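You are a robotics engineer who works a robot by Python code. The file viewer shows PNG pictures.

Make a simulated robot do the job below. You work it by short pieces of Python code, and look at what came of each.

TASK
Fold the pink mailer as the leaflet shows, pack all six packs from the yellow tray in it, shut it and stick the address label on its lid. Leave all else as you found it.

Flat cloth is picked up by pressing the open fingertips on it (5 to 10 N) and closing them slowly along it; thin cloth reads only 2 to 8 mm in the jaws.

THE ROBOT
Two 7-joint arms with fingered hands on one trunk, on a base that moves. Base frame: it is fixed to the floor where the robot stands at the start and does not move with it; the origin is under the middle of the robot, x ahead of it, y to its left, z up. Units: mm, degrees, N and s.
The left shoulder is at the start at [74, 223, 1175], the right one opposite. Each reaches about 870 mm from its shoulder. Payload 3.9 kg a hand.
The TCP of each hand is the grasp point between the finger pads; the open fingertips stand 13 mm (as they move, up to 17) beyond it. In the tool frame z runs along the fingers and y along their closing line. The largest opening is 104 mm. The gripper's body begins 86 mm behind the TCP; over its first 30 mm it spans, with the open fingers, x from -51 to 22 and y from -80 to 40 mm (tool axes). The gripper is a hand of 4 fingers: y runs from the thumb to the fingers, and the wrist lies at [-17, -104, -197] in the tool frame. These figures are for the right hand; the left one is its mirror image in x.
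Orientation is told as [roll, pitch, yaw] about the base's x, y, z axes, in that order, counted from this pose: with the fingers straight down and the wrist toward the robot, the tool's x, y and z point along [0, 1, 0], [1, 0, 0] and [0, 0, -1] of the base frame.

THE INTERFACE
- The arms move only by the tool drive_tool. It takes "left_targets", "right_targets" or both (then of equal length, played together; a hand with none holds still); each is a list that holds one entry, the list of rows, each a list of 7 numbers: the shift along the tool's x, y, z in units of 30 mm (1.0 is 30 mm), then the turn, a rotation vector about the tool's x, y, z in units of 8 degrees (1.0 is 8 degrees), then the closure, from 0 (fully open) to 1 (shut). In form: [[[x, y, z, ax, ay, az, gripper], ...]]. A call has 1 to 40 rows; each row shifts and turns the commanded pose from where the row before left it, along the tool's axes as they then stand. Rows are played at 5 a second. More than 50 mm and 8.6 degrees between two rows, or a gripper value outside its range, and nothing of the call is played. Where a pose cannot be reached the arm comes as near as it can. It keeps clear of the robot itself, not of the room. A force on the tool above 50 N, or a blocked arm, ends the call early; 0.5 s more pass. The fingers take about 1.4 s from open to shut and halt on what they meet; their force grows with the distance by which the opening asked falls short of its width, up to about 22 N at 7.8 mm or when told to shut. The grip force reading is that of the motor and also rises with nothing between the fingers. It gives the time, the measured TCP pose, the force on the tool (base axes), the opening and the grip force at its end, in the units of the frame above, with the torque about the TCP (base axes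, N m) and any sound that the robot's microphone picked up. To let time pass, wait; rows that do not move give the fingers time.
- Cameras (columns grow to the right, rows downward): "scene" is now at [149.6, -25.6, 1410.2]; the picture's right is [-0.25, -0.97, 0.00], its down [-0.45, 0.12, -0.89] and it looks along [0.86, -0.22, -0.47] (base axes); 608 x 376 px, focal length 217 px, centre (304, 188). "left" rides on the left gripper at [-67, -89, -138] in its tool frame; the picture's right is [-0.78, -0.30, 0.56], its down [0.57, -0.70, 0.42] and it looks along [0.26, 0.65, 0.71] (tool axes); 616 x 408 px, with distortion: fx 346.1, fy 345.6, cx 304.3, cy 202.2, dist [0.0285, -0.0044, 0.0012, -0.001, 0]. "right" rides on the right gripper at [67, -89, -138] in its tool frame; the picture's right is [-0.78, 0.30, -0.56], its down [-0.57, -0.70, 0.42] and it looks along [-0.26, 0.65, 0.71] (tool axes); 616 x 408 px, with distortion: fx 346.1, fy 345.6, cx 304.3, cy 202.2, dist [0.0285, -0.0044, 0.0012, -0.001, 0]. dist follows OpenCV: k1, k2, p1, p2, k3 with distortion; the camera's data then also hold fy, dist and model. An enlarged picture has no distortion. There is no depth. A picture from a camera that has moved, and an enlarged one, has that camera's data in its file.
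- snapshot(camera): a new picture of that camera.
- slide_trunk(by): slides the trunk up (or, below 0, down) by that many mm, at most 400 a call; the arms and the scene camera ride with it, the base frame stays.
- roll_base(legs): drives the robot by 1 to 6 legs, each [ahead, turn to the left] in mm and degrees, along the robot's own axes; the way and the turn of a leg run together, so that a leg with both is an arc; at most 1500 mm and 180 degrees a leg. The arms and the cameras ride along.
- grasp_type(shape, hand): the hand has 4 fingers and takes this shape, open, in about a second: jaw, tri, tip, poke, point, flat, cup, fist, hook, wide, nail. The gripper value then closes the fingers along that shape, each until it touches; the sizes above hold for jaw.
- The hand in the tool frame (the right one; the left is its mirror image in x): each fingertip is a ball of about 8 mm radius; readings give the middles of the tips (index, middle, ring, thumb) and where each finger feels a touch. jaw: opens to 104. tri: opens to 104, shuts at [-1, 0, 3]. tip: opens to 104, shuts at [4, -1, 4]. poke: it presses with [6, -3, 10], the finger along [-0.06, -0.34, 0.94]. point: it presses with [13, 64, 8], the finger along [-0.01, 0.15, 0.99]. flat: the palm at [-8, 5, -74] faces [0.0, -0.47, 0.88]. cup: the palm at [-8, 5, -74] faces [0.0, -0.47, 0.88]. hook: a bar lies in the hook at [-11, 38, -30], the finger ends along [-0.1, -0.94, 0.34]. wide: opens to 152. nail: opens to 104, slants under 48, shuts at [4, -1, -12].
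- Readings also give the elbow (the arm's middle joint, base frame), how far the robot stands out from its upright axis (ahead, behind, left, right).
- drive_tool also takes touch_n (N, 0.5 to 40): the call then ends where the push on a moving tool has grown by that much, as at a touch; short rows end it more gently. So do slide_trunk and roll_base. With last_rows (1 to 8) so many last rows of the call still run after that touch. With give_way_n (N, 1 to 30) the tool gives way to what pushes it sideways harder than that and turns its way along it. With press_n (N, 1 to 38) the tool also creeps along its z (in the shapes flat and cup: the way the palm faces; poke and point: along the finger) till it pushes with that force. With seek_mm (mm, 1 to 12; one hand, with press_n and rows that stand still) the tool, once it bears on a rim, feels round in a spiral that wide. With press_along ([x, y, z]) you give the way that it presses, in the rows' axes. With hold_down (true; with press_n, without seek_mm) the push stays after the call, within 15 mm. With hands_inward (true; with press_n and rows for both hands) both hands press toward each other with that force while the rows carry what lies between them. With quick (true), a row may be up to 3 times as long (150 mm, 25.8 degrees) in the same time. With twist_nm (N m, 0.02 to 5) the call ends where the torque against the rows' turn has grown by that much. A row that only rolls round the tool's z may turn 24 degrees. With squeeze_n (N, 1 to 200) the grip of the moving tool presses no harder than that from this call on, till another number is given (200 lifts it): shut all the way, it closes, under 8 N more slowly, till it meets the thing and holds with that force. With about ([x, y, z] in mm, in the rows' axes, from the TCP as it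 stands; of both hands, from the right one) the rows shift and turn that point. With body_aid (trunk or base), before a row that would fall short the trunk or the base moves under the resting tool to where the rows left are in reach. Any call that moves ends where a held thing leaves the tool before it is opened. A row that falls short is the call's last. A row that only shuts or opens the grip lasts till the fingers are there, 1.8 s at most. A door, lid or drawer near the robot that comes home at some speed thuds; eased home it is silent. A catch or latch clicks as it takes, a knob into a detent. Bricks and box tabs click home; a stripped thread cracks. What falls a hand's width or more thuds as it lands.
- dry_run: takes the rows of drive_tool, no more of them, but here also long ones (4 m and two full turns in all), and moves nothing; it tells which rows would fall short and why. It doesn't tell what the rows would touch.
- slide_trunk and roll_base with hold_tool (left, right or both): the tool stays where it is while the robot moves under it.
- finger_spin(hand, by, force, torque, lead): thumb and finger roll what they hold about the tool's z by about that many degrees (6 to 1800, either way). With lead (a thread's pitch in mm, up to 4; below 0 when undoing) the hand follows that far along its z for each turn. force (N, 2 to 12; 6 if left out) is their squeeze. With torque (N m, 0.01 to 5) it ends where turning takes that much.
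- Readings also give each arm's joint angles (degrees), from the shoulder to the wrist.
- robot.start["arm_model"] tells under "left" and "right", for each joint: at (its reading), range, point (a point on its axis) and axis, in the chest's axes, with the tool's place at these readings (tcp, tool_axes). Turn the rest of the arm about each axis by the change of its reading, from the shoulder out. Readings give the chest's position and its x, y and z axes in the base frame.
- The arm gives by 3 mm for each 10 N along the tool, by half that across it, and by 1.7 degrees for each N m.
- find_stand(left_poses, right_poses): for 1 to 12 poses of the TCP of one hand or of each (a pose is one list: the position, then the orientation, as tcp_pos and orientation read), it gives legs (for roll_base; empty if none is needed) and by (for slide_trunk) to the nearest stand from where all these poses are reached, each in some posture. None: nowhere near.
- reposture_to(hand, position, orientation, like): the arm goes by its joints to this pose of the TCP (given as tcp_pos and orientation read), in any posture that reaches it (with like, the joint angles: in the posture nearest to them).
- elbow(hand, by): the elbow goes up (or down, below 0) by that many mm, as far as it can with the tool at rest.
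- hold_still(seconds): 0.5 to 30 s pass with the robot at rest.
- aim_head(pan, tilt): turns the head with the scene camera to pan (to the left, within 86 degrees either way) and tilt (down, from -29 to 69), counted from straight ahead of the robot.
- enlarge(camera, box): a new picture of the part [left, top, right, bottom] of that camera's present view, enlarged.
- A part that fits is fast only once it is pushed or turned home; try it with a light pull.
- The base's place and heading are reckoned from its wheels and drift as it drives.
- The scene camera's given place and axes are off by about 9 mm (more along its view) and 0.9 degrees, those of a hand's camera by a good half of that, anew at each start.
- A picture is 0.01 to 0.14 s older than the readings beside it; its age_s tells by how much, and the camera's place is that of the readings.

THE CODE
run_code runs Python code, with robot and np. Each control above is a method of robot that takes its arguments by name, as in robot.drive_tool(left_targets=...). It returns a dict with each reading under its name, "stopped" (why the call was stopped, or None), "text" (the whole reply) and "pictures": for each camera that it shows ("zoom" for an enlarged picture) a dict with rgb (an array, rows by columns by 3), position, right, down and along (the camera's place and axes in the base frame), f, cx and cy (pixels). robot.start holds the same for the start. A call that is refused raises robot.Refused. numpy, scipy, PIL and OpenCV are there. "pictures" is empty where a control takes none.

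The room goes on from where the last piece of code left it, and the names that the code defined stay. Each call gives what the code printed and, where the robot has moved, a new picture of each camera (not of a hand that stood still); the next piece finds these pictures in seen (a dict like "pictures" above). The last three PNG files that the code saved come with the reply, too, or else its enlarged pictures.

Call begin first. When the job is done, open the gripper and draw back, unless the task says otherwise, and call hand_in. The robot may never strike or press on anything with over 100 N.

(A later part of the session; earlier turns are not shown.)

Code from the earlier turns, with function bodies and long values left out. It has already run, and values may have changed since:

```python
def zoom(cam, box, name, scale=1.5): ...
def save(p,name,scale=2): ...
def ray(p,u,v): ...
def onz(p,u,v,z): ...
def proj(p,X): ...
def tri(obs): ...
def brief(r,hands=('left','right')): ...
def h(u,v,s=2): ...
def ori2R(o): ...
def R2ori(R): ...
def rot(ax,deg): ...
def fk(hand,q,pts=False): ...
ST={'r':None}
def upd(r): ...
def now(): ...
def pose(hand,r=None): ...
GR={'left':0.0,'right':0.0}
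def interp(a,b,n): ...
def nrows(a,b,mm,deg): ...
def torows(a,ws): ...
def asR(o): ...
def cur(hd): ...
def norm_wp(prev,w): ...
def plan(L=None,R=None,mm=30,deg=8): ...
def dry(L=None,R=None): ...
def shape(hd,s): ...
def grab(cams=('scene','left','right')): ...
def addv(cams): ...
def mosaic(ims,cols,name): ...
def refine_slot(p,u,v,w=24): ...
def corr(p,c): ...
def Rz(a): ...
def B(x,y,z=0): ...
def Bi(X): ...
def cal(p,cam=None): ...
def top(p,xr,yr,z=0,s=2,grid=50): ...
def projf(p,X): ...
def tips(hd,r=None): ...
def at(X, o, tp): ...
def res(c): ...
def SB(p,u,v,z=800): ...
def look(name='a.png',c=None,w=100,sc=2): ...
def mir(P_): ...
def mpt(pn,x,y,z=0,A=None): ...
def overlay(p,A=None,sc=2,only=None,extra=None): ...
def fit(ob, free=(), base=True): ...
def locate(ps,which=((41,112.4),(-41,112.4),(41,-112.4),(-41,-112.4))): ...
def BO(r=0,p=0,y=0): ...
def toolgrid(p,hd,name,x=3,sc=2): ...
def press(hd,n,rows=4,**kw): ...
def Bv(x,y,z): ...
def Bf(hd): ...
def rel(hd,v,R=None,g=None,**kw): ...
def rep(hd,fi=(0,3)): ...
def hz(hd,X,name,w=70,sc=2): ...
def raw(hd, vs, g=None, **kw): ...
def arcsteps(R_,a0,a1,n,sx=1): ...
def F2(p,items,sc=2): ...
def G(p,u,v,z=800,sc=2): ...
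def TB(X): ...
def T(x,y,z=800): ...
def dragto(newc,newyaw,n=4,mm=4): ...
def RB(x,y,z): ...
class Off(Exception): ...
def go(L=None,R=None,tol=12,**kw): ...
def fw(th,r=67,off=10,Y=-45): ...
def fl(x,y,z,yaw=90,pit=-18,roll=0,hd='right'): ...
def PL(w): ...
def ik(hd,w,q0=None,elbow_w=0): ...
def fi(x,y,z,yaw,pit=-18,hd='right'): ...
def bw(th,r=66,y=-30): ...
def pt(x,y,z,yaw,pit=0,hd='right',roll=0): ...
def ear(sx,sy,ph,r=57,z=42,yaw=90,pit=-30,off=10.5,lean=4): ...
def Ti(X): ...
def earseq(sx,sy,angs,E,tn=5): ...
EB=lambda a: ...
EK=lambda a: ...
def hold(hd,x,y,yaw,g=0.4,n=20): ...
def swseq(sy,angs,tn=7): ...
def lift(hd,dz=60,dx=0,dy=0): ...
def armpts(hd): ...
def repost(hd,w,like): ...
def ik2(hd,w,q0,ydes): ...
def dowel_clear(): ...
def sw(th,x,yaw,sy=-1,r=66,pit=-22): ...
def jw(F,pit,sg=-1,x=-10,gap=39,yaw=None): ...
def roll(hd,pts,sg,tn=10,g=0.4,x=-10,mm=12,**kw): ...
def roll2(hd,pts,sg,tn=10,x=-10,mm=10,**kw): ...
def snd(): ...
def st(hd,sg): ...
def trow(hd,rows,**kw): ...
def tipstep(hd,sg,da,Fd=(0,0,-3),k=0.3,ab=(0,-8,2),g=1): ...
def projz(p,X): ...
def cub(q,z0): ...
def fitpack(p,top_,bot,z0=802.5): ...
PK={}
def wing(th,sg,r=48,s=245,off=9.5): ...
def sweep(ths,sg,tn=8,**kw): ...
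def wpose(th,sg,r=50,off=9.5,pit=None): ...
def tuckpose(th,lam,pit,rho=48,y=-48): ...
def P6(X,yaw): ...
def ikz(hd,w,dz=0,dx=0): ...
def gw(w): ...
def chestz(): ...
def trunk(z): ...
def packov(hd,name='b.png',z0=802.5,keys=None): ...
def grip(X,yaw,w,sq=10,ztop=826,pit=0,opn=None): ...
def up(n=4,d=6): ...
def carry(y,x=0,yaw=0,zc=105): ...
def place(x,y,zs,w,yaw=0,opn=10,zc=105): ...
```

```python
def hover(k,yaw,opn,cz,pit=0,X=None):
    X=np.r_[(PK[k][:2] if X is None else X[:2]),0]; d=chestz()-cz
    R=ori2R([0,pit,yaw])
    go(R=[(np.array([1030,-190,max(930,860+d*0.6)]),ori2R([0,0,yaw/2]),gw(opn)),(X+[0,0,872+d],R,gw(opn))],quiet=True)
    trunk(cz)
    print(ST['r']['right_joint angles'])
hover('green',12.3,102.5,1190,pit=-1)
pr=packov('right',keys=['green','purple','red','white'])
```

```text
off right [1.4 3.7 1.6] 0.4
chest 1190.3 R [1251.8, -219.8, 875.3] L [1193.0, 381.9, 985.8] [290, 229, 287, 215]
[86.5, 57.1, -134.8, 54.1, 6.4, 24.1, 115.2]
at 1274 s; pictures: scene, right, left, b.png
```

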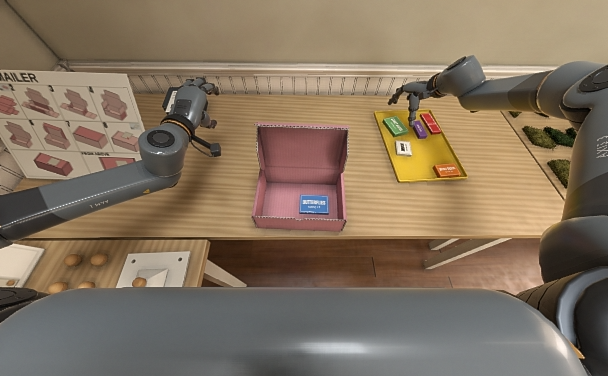

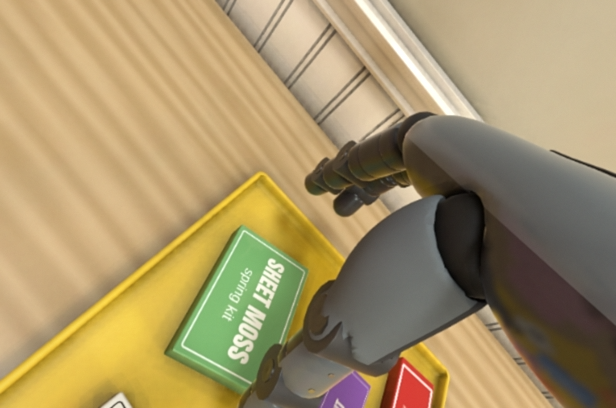

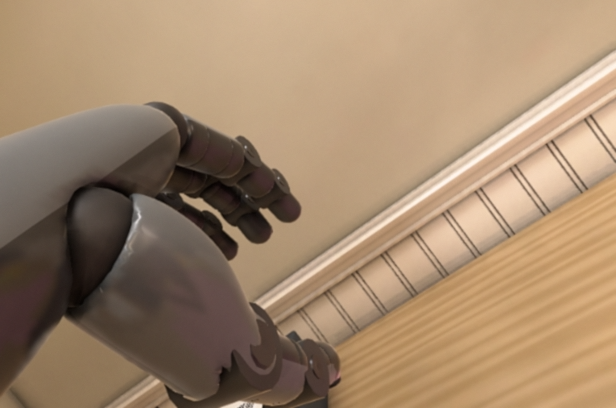

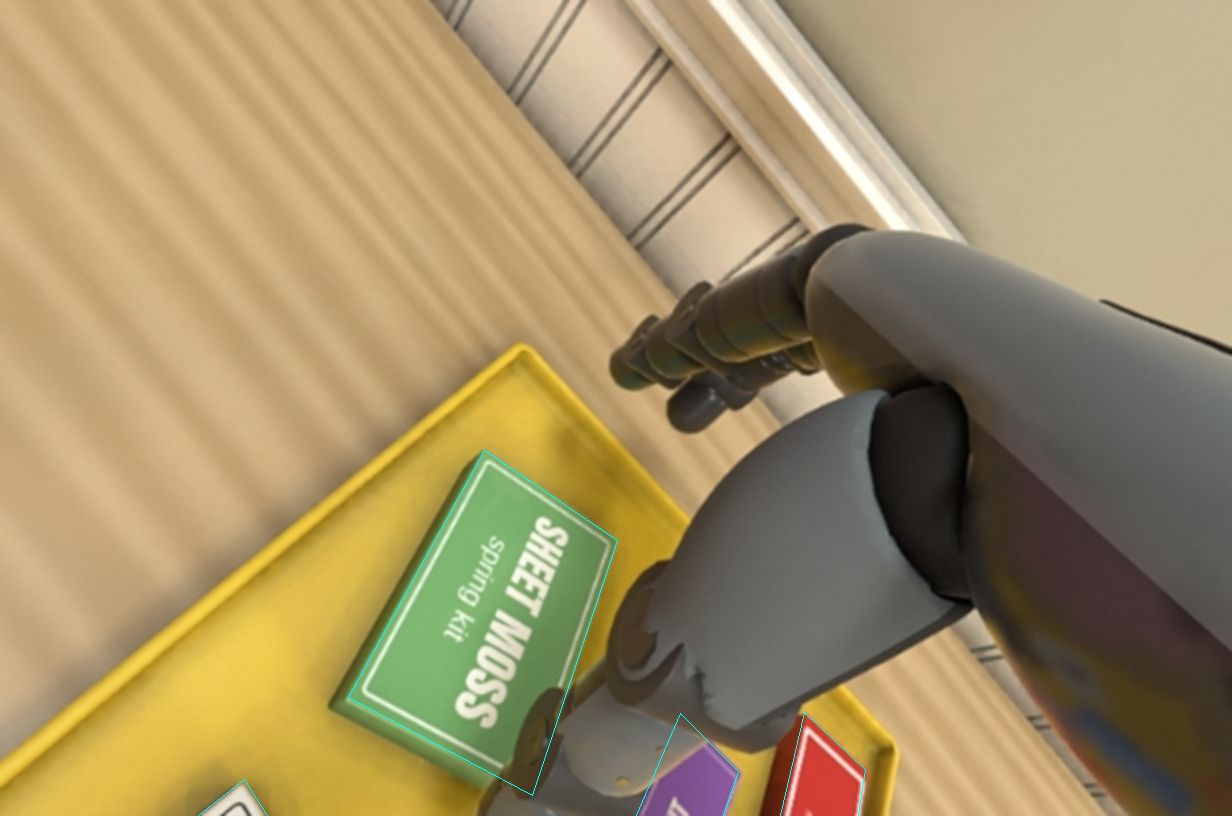

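```python
grip(PK['green'],12.3,85,pit=-1,opn=102.5)
assert 78<ST['r']['right_width']<90
up()
assert 78<ST['r']['right_width']<90
pr=grab(('right',))['right']; save(pr,'b.png')
carry(50,0)
p=look('a.png',c=B(20,0,60),w=80)
```

```text
down [1250.8 -222.4  813.8] [0.3 0.1 0.8] [None, [-11.9, 62.1, 11.4], None, None] stopped in row 9 (right hand): the force on the tool changed by as much as was asked; the commanded pose now lies on the row's line, as far along as the tool got
shut 87.7 10.0 [-1.2  0.8  4.4] [[11.6, 43.3, -2.7], [-11.0, 44.8, 5.9], None, [0.8, -45.1, 0.0]] [[10.8, 49.0, 5.1], [-11.4, 50.0, 4.1], [-29.7, -6.0, -62.7], [-0.3, -47.7, 3.1]]
up 87.1 9.7 [-0.06, -0.04, -0.28] [[10.7, 43.4, -1.7], [-10.7, 43.1, 4.9], None, [0.7, -40.5, -3.0]] None []
trunk None 1379.7 [  28. -269.   88.]
R [886.2 -46.8 907.5] [-0.1  0.  -8.5] F [-0.4 -0.2  0. ] w 85.6 ff 10.0 elb [ 444.3   35.3 1144.1]
  > right_touch: [[11.0, 43.6, 0.3], [-10.9, 43.5, 4.3], -, [0.1, -41.6, 0.4]]
  > right hand out of reach, approached as far as the arm can: row 6 (row 6: the arm would meet the robot's body; short by 14.0 mm and 0.0 degrees)
  off right [ -86.1 -262.3    5.5] 0.1
time: 1293.6
left_tcp_pos: [1194.0, 382.6, 1181.1]
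left_orientation: [-0.2, -45.2, -9.8]
left_ft_force: [0.6, -0.5, -0.5]
left_torque: [0.0, 0.03, 0.01]
left_width: 60.6
left_finger_force: 0.0
left_shape: jaw
left_fingertips: [[-10.1, 37.9, 4.5], [11.2, 39.6, 3.9], [32.8, 38.5, 0.2], [0.3, -39.6, 2.6]]
left_joint angles: [20.0, 77.4, -49.4, 119.2, -35.1, -43.4, 110.5]
left_elbow: [771.2, 695.0, 1313.8]
right_tcp_pos: [886.2, -46.8, 907.5]
right_orientation: [-0.1, 0.0, -8.5]
right_ft_force: [-0.4, -0.2, 0.0]
right_torque: [0.0, 0.02, -0.02]
right_width: 85.6
right_finger_force: 10.0
right_shape: tri
right_fingertips: [[10.8, 48.5, 5.1], [-11.0, 49.3, 4.6], [-30.1, -4.6, -65.7], [0.1, -47.7, 3.9]]
right_touch: [[11.0, 43.6, 0.3], [-10.9, 43.5, 4.3], -, [0.1, -41.6, 0.4]]
right_joint angles: [-40.1, -2.6, 5.3, 124.6, -163.7, 51.4, 160.7]
right_elbow: [444.3, 35.3, 1144.1]
right hand out of reach, approached as far as the arm can: row 6 (row 6: the arm would meet the robot's body; short by 14.0 mm and 0.0 degrees)
right joints allow a turn about the tool's z of: [0.0, -330.0]
trunk travel left (down, up): [-835.0, 105.0]
robot x, y, heading: [564.0, 221.4, -6.3]
stands out: [651.0, 236.0, 566.0, 347.0]
chest position: [564.8, 221.0, 1382.9]
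chest axes: [[0.9936, -0.113, -0.0005], [0.113, 0.9936, -0.0005], [0.0006, 0.0004, 1.0]]
head pan, tilt: [0.0, 58.1]
Traceback (most recent call last):
  File "code168", line 7, in <module>
    carry(50,0)
    ~~~~~^^^^^^
  File "code165", line 8, in carry
    go(R=[(B(-45,-230,zc),BO(0,0,yaw),1),(B(-45,y,zc),BO(0,0,yaw),1),(B(x,y,zc-5),BO(0,0,yaw),1)],mm=20,pad=1)
    ~~^^^^^^^^^^^^^^^^^^^^^^^^^^^^^^^^^^^^^^^^^^^^^^^^^^^^^^^^^^^^^^^^^^^^^^^^^^^^^^^^^^^^^^^^^^^^^^^^^^^^^^^^
  File "code39", line 11, in go
    if (e>tol and 'press_n' not in kw) or ea>5: print(r['text']); raise Off(k)
                                                                  ^^^^^^^^^^^^
Off: right
at 1294 s; pictures: scene, right, left, b.png
```

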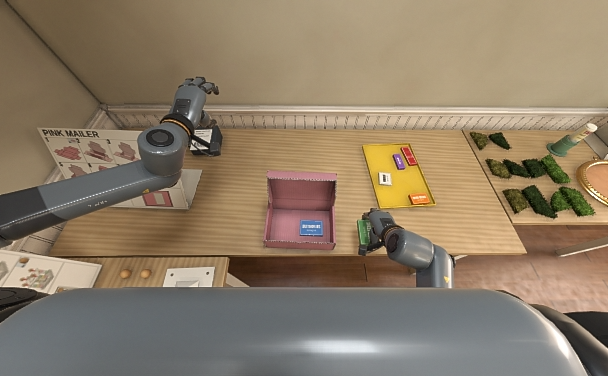

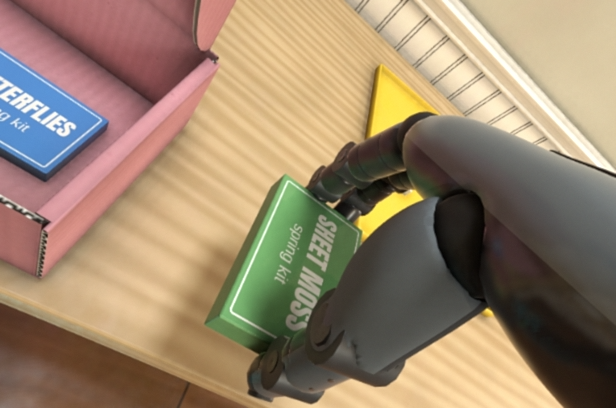

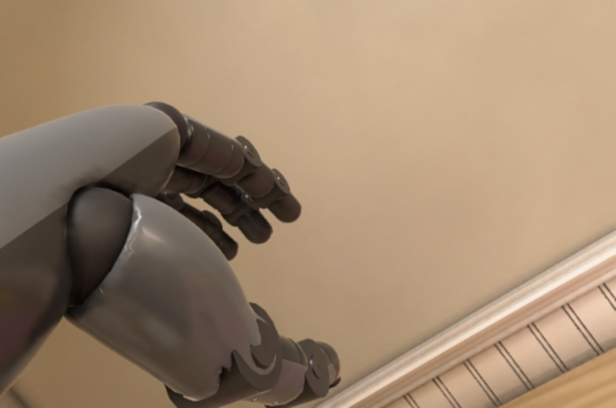

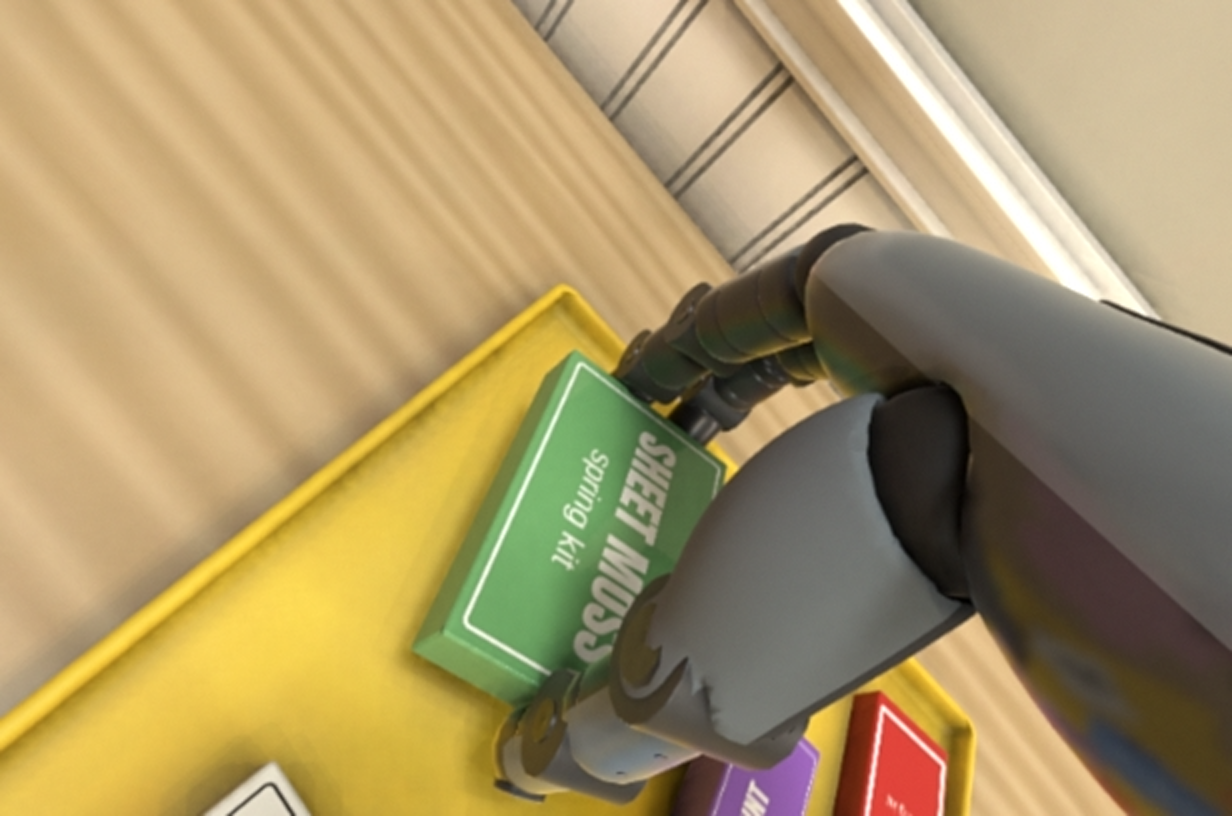

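```python
go(R=[(B(10,-235,80),BO(0,0,20),1),(B(20,-235,60),BO(0,0,90),1)],mm=15,deg=6,pad=1)
print(ST['r']['right_joint angles'])
pr=grab(('right',))['right']; save(pr,'b.png')
p=look('a.png',c=B(20,-200,40),w=60)
```

```text
R [949.4 -69.5 864.1] [-0.2 -0.1 80.9] F [-0.2  0.  -0.3] w 85.5 ff 9.4 elb [ 614.  -168.7 1138.2]
  > right_touch: [[10.3, 43.4, 0.7], [-11.0, 43.7, 4.3], -, [-0.4, -41.3, 0.0]]
[-0.8, 33.6, -8.2, 77.4, -107.0, 76.1, 81.8]
at 1298 s; pictures: scene, right, b.png, a.png
```

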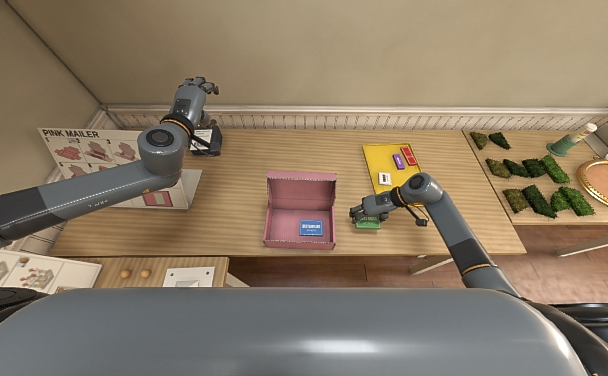

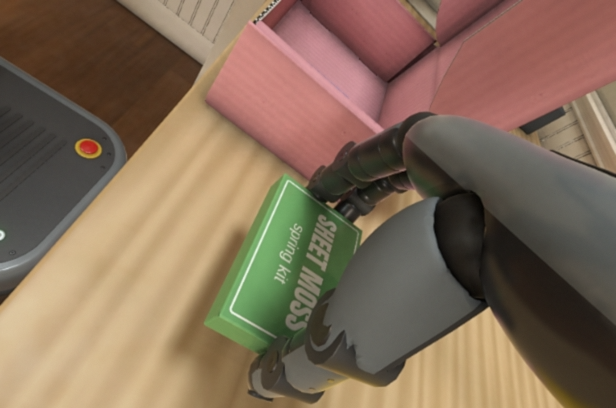

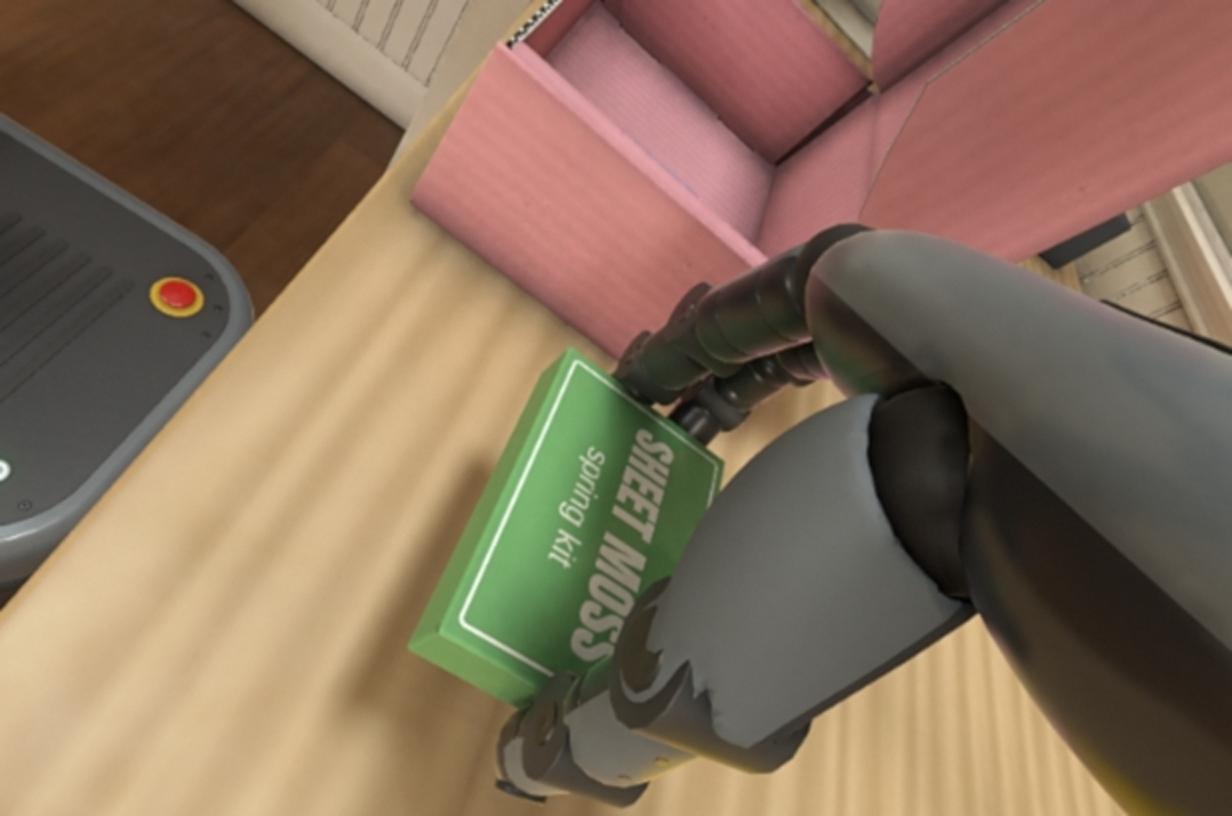

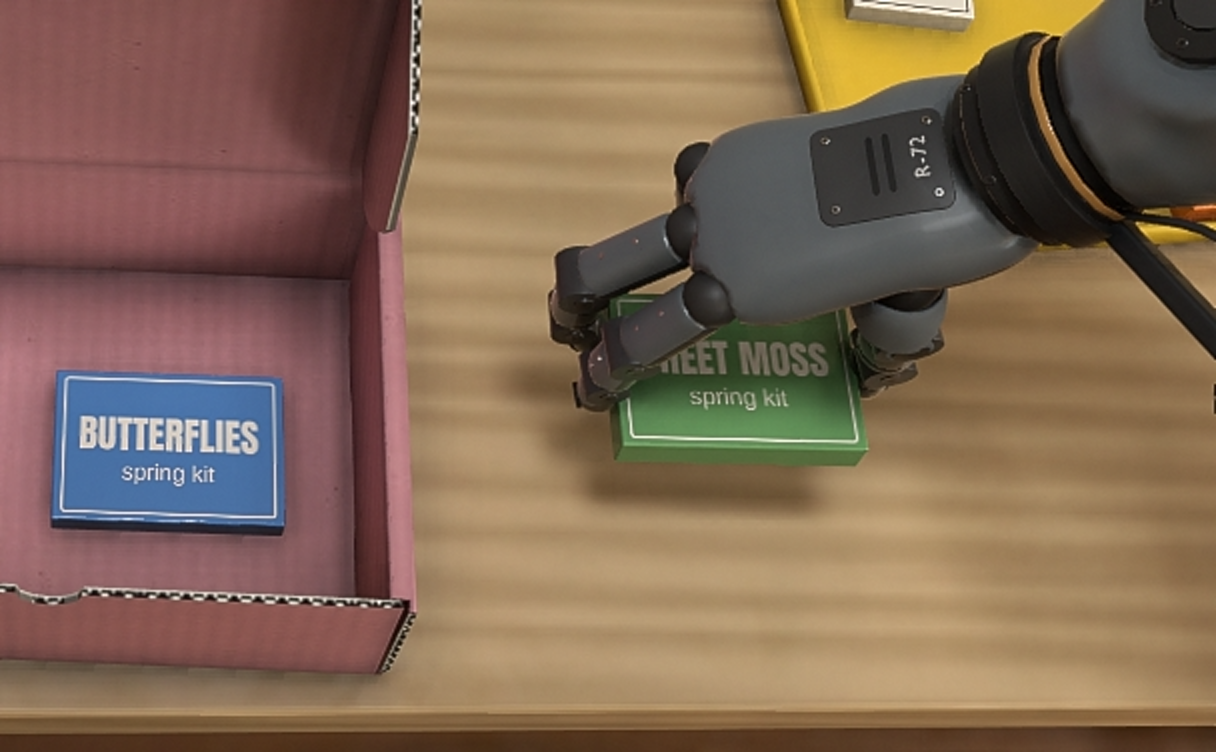

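```python
R=BO(0,0,90)
go(R=[(B(20,-235,35),R,1)],mm=10,quiet=True)
go(R=[(B(20,-235,9),R,1)],touch_n=2.5,mm=3,quiet=True)
print(np.round(Bi(pose('right')[0]),1),np.round(Bf('right'),1),ST['r'].get('right_touch'),ST['r']['stopped'])
trow('right',[[0,0,0,0,0,0,gw(88)],[0,0,0,0,0,0,0.05],[0,0,0,0,0,0,0],[0,0,0,0,0,0,0]]); GR['right']=0; print(snd())
go(R=[(B(20,-235,50),R,0)],mm=8,quiet=True,pad=1)
go(R=[(B(20,-290,150),R,0)],quiet=True)
w=(B(20,-290,150),BO(0,0,10))
q=ik('right',w,q0=np.array([20,60,-50,120,20,-50,20.])); print(q)
p=look('a.png',c=B(20,-200,40),w=60)
```

```text
[  19.2 -236.1   11.3] [ 0.3 -0.7  0. ] [[10.7, 43.1, 2.1], [-12.4, 43.3, 5.6], None, [-0.4, -40.7, 0.4]] stopped in row 9 (right hand): the force on the tool changed by as much as was asked; the commanded pose now lies on the row's line, as far along as the tool got
[]
  off right [-0.5  3.2  0.1] 0.3
(array([-23. ,  59.3, -21.8, 126.1,  15.3, -44.2,  40.8]), np.float64(0.002310448132742991), array([   0.5, -463.4, -149.1]), array([ 311.8, -330.6, -234.1]))
at 1311 s; pictures: scene, right, a.png
```

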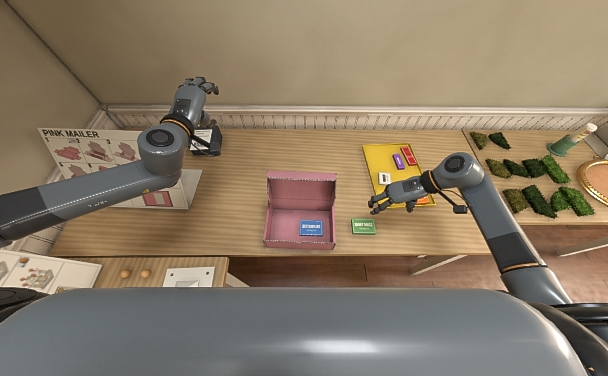

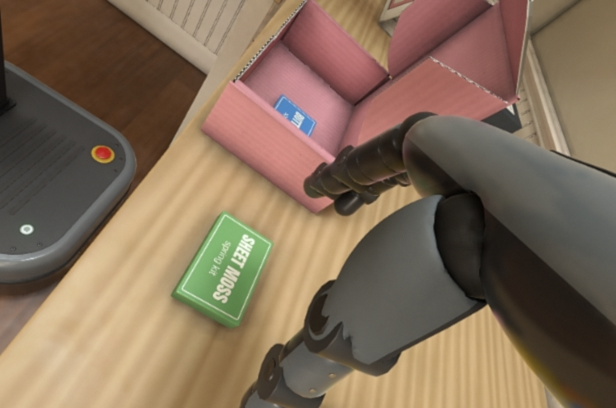

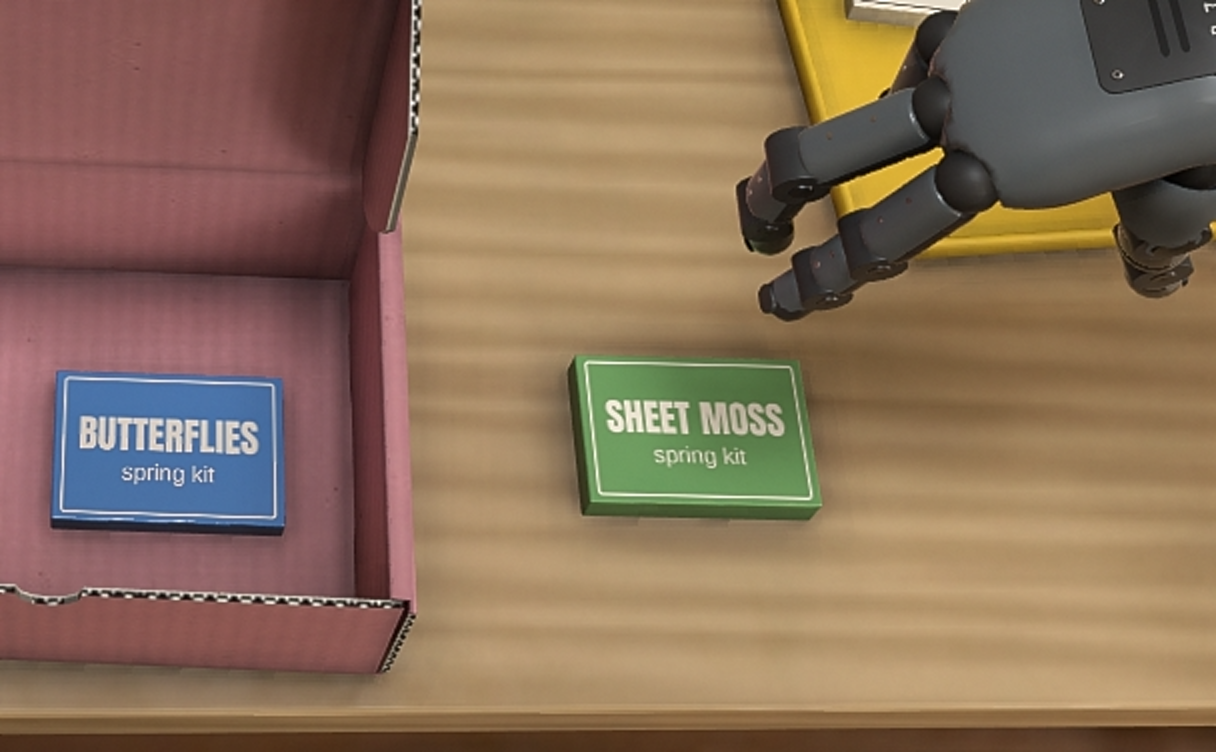

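```python
PK['green'],e=fitpack(p,[(575,354),(801,360),(822,506),(589,502)],[(3,(583,515)),(2,(810,520)),(0,(567,371))],z0=800); print(PK['green'],e,Bi(np.r_[PK['green'][:2],0]))
go(R=[(B(40,-390,200),BO(0,0,60),0.3)],quiet=True); print(ST['r']['right_joint angles'])
w=(B(40,-390,200),BO(0,0,15))
q=ik('right',w,q0=np.array([10,70,-50,120,20,-40,40.])); print(q)
repost('right',w,[float(v) for v in q[0]])
```

```text
[943.  -69.7  -7.6  57.5  85.   15.2] 1.5430002428282705 [  13.8 -236.4 -802. ]
[-10.1, 46.3, 14.2, 87.2, -96.6, 78.7, 102.9]
(array([-24.8,  99.2, -22.5, 120.3,  25.2, -13.9,  60.2]), np.float64(0.0071968985577379385), array([  64.5, -511.8,   30.3]), array([ 331.7, -439.1, -183.7]))
R [ 945.2 -225.  1001.2] [-0.1  0.1  6.2] F [-0.7  0.6  0. ] w 75.4 ff 0.0 elb [ 570.2 -296.2 1414.2]
[-24.3, 98.3, -23.5, 119.9, 24.3, -14.0, 60.4]
at 1315 s; pictures: scene, right
```

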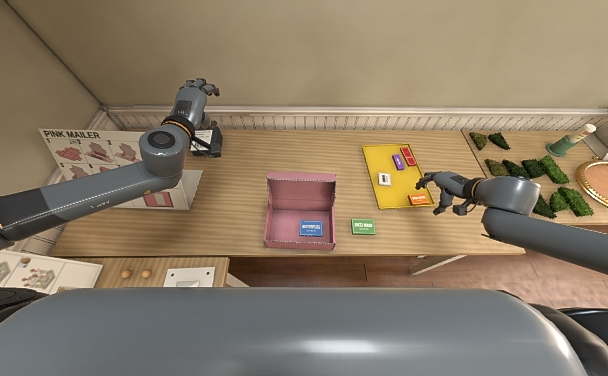

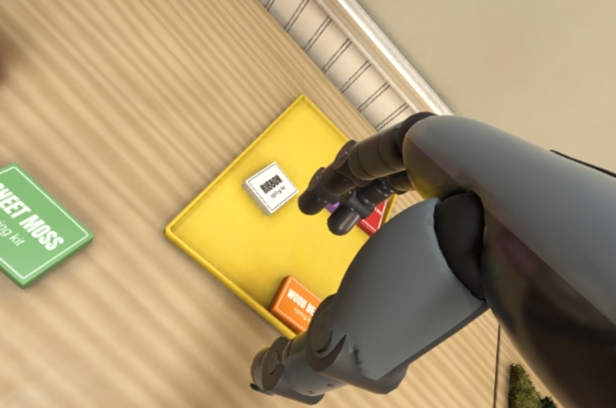

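```python
def grip(X,yaw,w,sq=10,z0=803,pit=0,opn=None):
    R=ori2R([0,pit,yaw]); g=gw(w+16) if opn is None else gw(opn)
    go(R=[(np.r_[X[:2],z0+35],R,g)],quiet=True,pad=1)
    go(R=[(np.r_[X[:2],z0+9],R,g)],touch_n=2.0,mm=3,quiet=True)
    print('down',np.round(pose('right')[0],1),np.round(Bf('right'),1),ST['r'].get('right_touch'),bool(ST['r']['stopped']))
    g1=gw(w+2)
    trow('right',[[0,0,0,0,0,0,(g+g1)/2],[0,0,0,0,0,0,g1],[0,0,0,0,0,0,g1+.04],[0,0,0,0,0,0,1],[0,0,0,0,0,0,1]],squeeze_n=sq); GR['right']=1
    print('shut',ST['r']['right_width'],ST['r']['right_finger_force'],np.round(Bf('right'),1),ST['r'].get('right_touch'),ST['r']['right_joint angles'])
    assert w-7<ST['r']['right_width']<w+6
go(R=[(np.r_[PK['green'][:2],900],ori2R([0,0,-7.6]),gw(76))],quiet=True)
grip(PK['green'],-7.6,58,z0=800)
up()
pr=grab(('right',))['right']; save(pr,'b.png')
def cross(y,x=0,yaw=0,zc=105):
    go(R=[(B(-20,-232,zc),BO(0,0,yaw),1),(B(-45,-200,zc),BO(0,0,yaw),1),(B(-45,y,zc),BO(0,0,yaw),1),(B(x,y,zc-5),BO(0,0,yaw),1)],mm=20,pad=1)
cross(46,-2)
p=look('a.png',c=B(20,0,60),w=80)
```

```text
down [943.  -68.1 813.9] [ 0.3 -0.4  1. ] [None, [-15.1, 45.7, 12.5], None, None] True
shut 53.0 9.8 [ 0.3  0.1 -0.5] [[10.3, 29.8, 4.7], [-10.4, 29.6, 3.9], None, [0.2, -28.4, 1.9]] [-12.1, 43.7, -42.9, 99.9, -14.6, -38.3, 67.6]
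up 53.1 10.2 [-0.13, 0.3, -0.02] [[10.6, 30.3, 4.5], [-11.2, 30.1, 3.6], None, [-0.5, -28.2, 3.0]] None []
R [970.3 211.6 900.9] [ 0.  -0.1 -8.5] F [-1.2  0.1 -0.4] w 52.6 ff 9.9 elb [ 637.   -47.3 1098.8]
  > right_touch: [[10.3, 30.0, 4.6], [-10.9, 29.4, 3.9], -, [0.3, -27.9, 2.8]]
at 1330 s; pictures: scene, right, b.png, a.png
```

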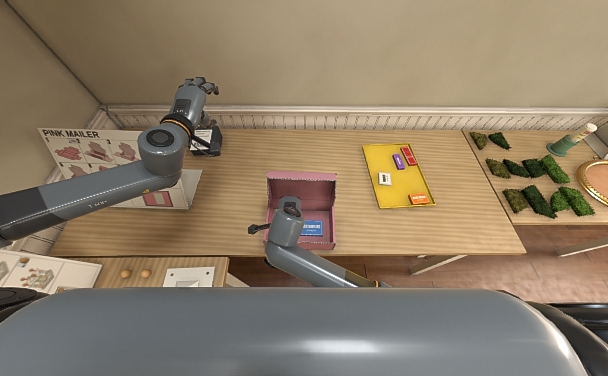

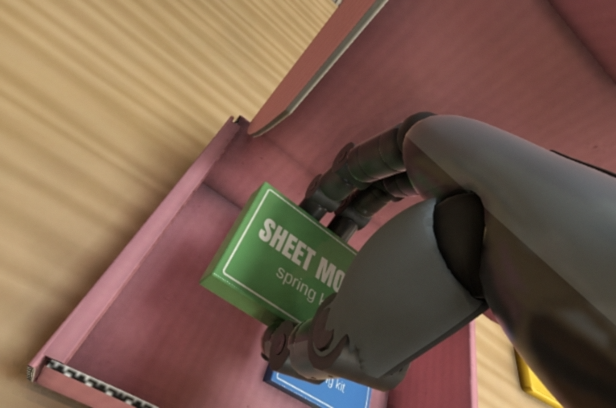

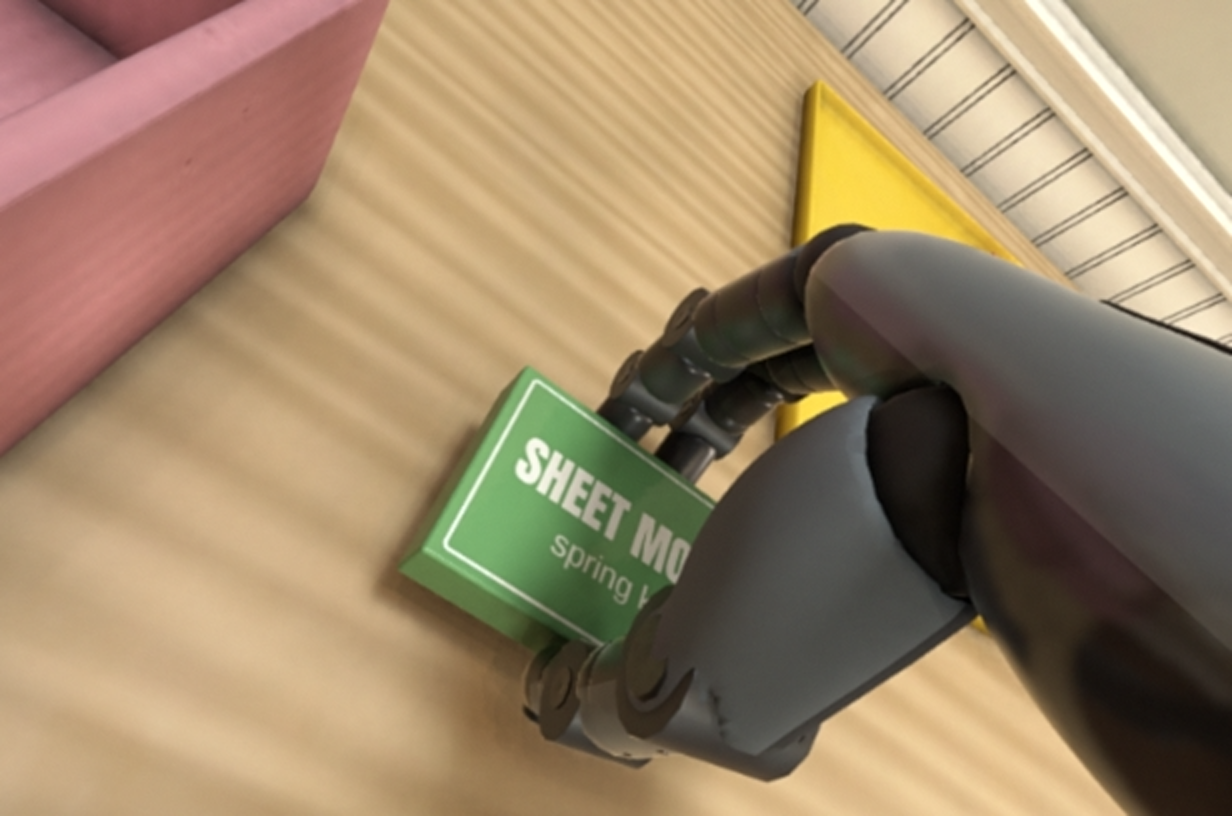

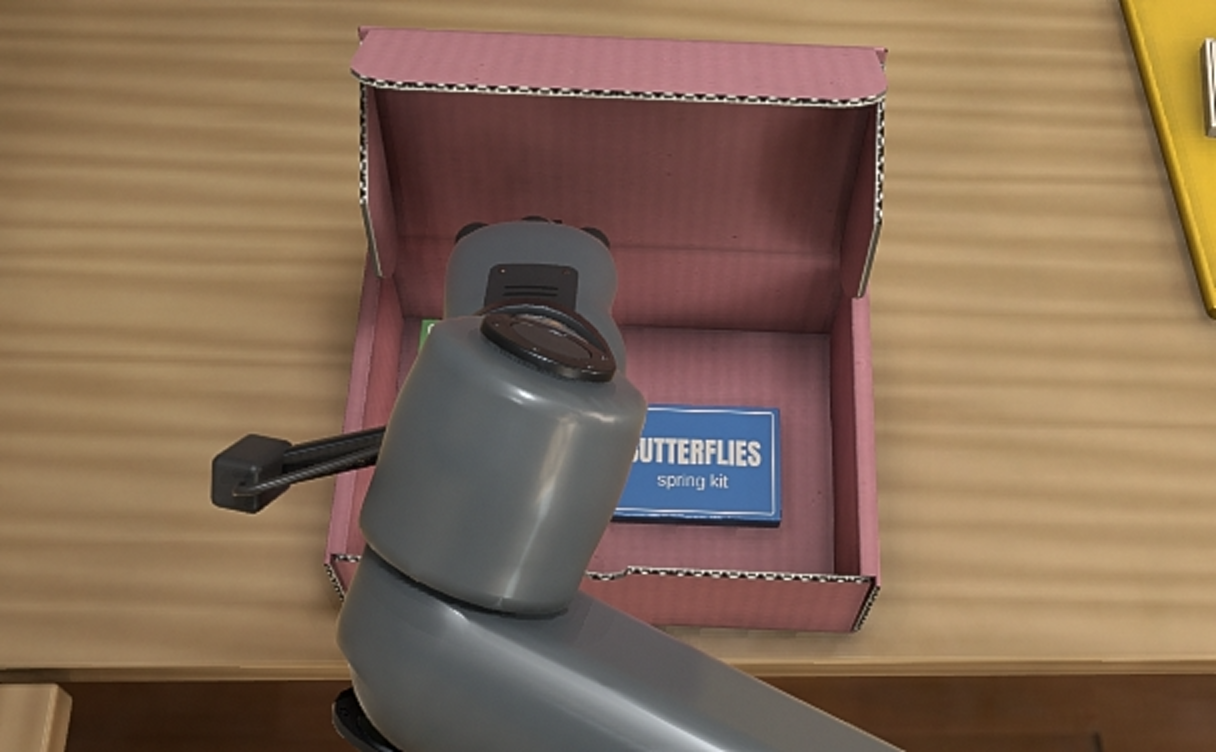

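```python
ok=place(-1,47,0,58)
p=look('a.png',c=B(20,0,60),w=80)
if ok:
    upd(robot.elbow(hand='right',by=120)); print(ST['r']['right_joint angles'],ST['r']['right_elbow'])
    hover('white',-13.6,78,1290)
    pr=packov('right',keys=['purple','red','white','orange'])
```

```text
down [-1.4 48.8 19.5] [-0.8 -0.2  1.1] [[9.9, 29.6, 4.1], [-11.0, 29.0, 2.6], None, [0.4, -27.6, 2.3]] stopped in row 7 (right hand): the force on the tool changed by as much as was asked; the commanded pose now lies on the row's line, as far along as the tool got
too high
at 1335 s; pictures: scene, right, a.png
```

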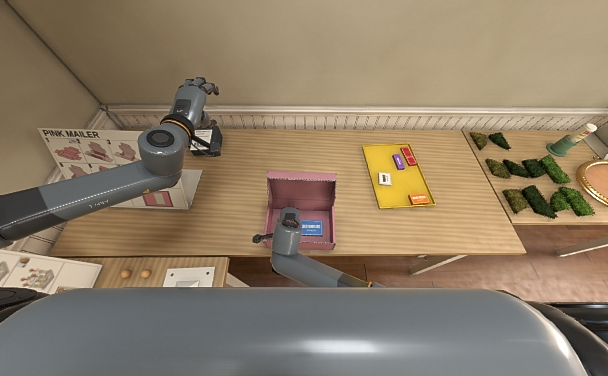

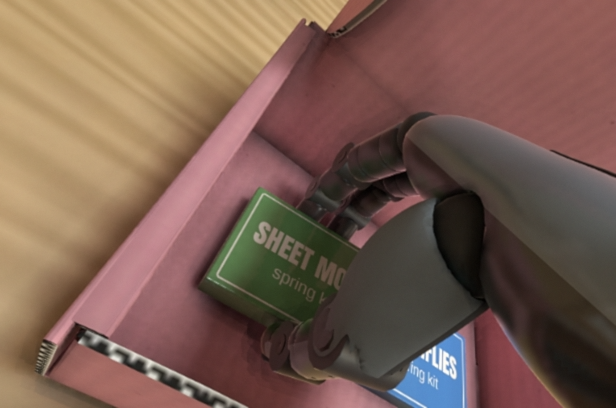

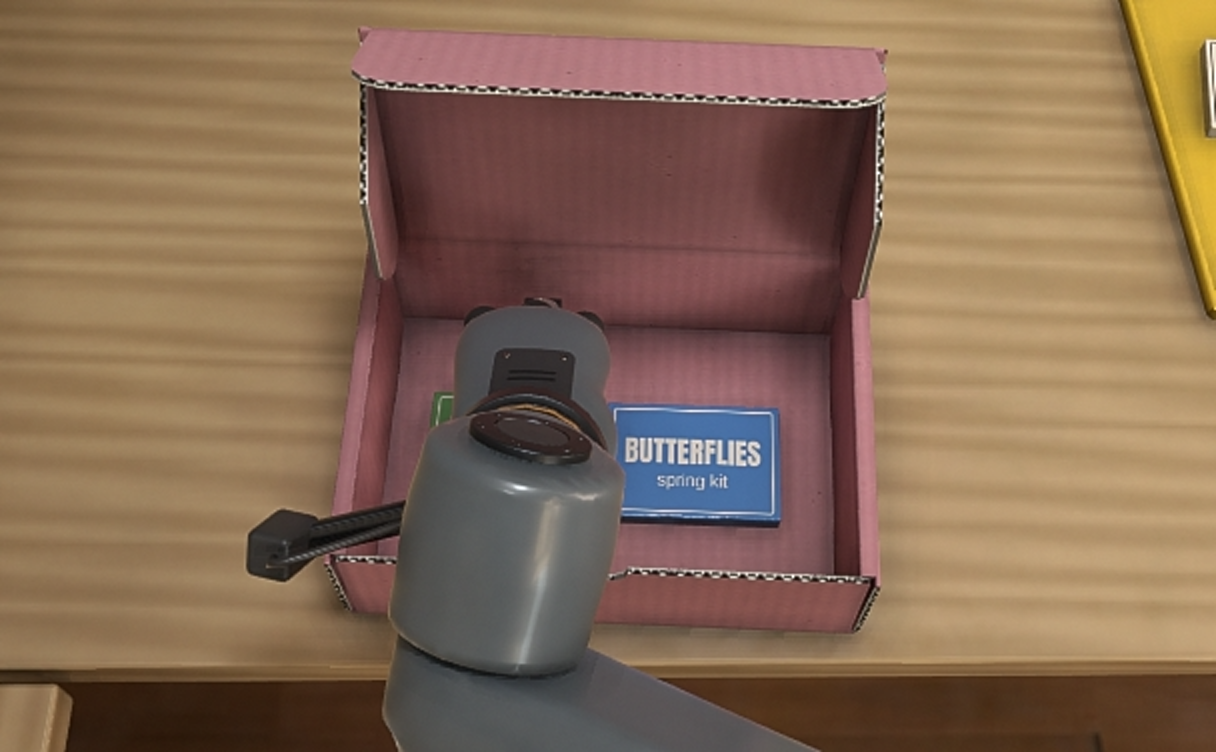

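```python
print(Bi(G(p,608,404,813)),Bi(G(p,779,409,813)))
pr=cal(grab(('right',))['right']); save(pr,'b.png')
for uv in [(522,375),(410,556)]:
    print([np.round(Bi(G(pr,*uv,802+z)),1) for z in (14,20)])
```

```text
[27.7  2.7 11. ] [ 28.7 -82.4  11. ]
[array([30.2, 86.9, 14. ]), array([25.2, 88.1, 20. ])]
[array([-28.3,  89.4,  14. ]), array([-30.9,  90.6,  20. ])]
at 1335 s; pictures: b.png
```

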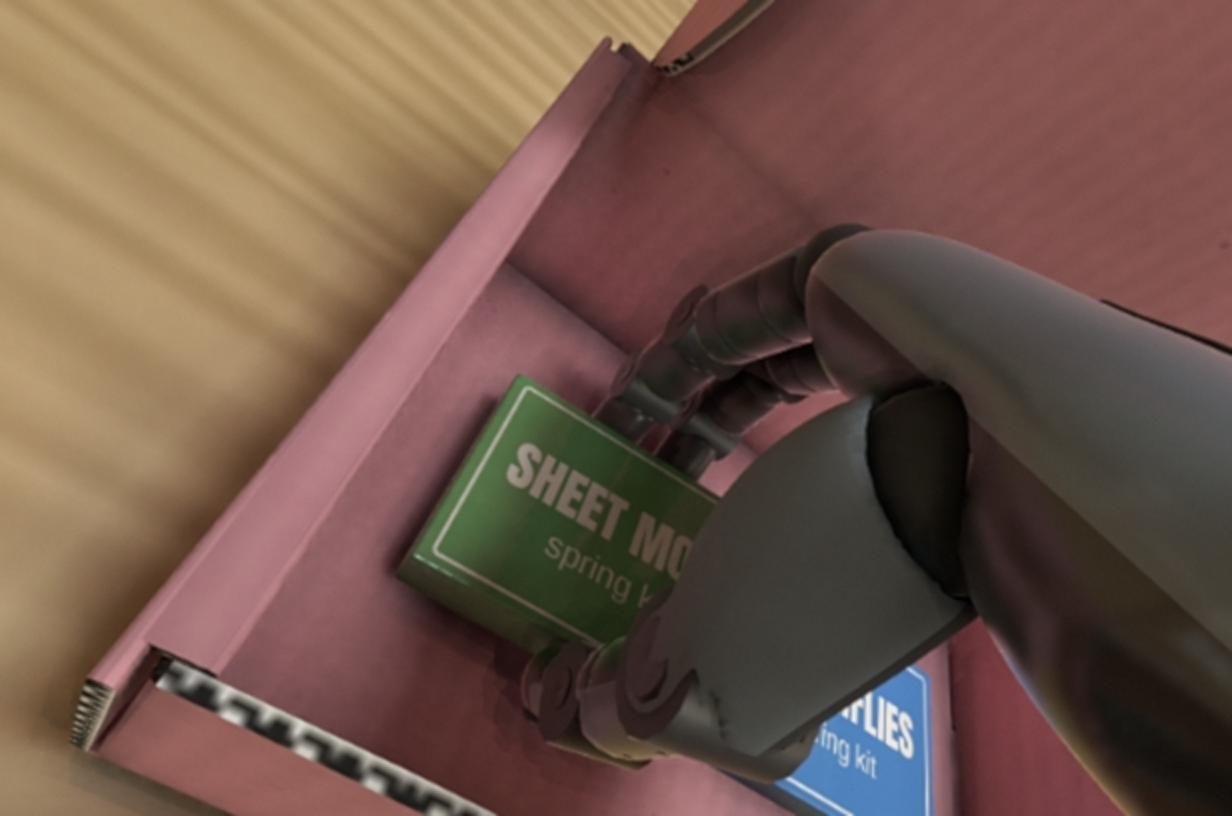

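```python
raw('right',[(0,2,0.5),(0,2.5,0),(0,0,0),(0,0,0)])
go(R=[(B(-1.4,53.3,9),BO(0,0,0),1)],touch_n=2.5,mm=2,quiet=True)
print(np.round(Bi(pose('right')[0]),1),np.round(Bf('right'),1),ST['r'].get('right_touch'),bool(ST['r']['stopped']))
pr=cal(grab(('right',))['right']); save(pr,'b.png')
```

```text
[ 0.  52.  14.2] [-0.4  0.2  0.8] [[9.7, 30.6, 4.1], [-10.7, 28.7, 4.3], None, [0.9, -27.6, 2.4]] True
at 1337 s; pictures: scene, right, b.png
```

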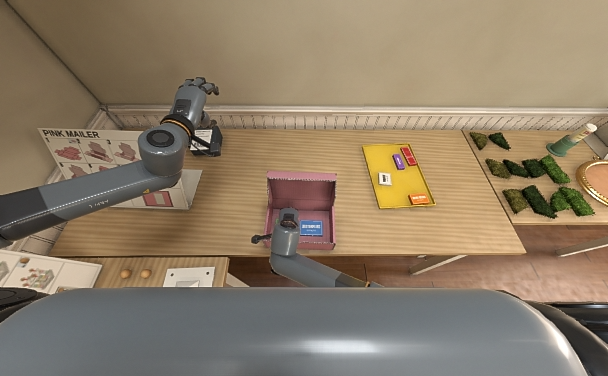

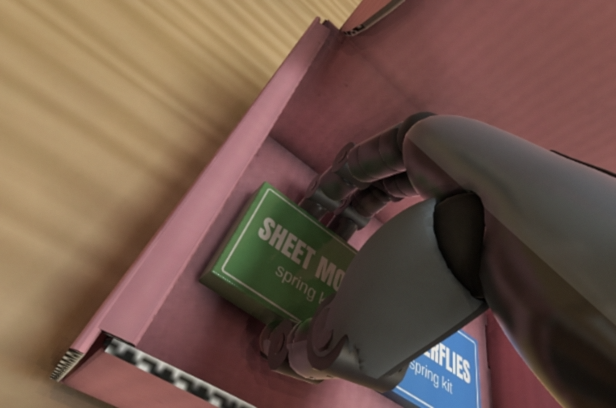

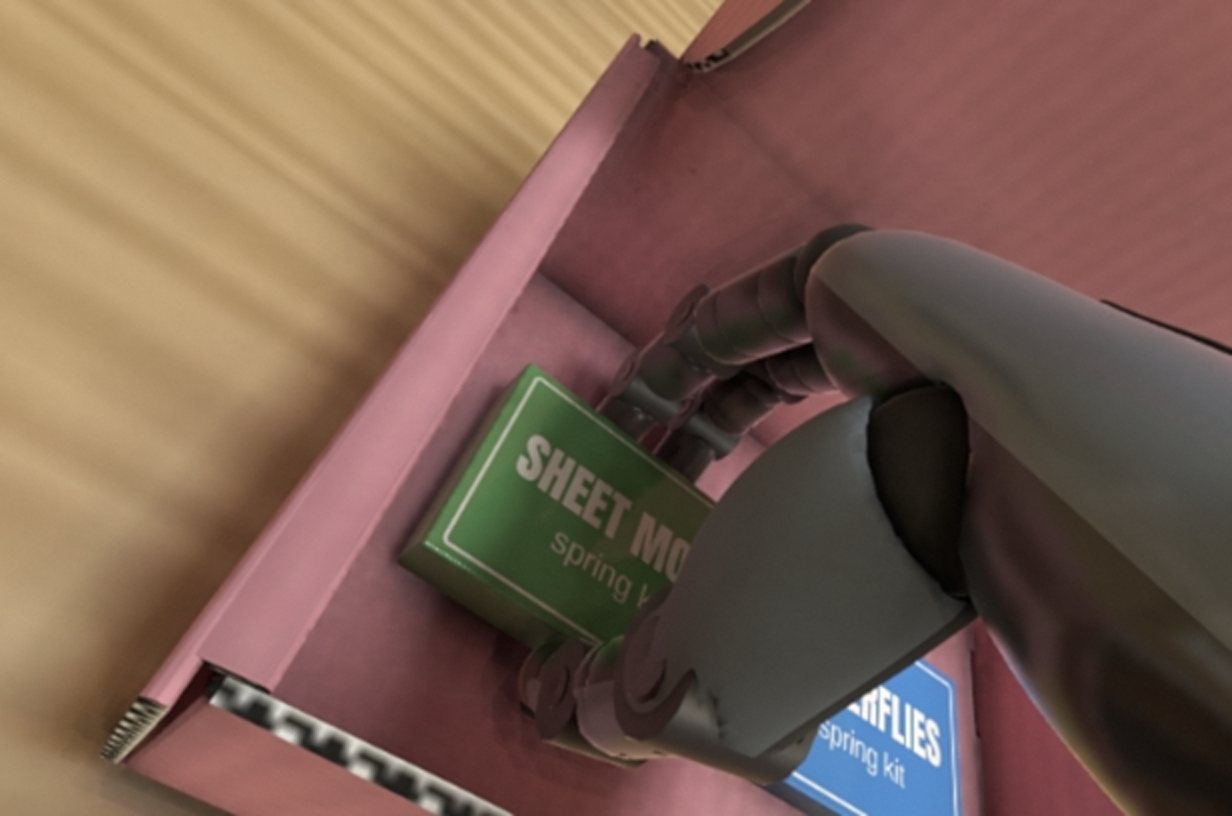

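```python
raw('right',[(0,0,1.2),(0,-2,0),(0,-2.5,0),(0,-2.5,0),(0,0,-0.8),(0,0,0)])
x,y=Bi(pose('right')[0])[:2]; R=BO(0,0,0); g=gw(68)
trow('right',[[0,0,0,0,0,0,gw(59)]]+[[0,0,0,0,0,0,g]]*3); GR['right']=g
go(R=[(B(x,y,45),R,g)],mm=8,quiet=True,pad=1)
go(R=[(B(x,y,100),R,g),(B(-45,y,105),R,g),(B(-45,-230,105),R,g)],mm=25,quiet=True,pad=1)
p=look('a.png',c=B(20,0,60),w=80)
upd(robot.elbow(hand='right',by=100)); print(ST['r']['right_joint angles'],ST['r']['right_elbow'])
hover('white',-13.6,78,1290)
pr=packov('right',keys=['purple','red','white','orange'])
```

```text
off right [-2.4  1.9 -0.8] 0.4
[23.9, 79.8, -93.3, 125.9, -21.3, -52.6, 113.1] [648.8, -292.7, 1318.1]
  off right [ 0.6 -1.3  3.5] 0.2
chest 1287.3 R [1144.0, -215.4, 872.9] L [1192.1, 382.6, 1083.5] [367, 320, 357, 295]
[59.1, 73.1, -98.7, 90.7, 30.9, -27.1, 85.3]
at 1352 s; pictures: scene, right, left, a.png, b.png
```

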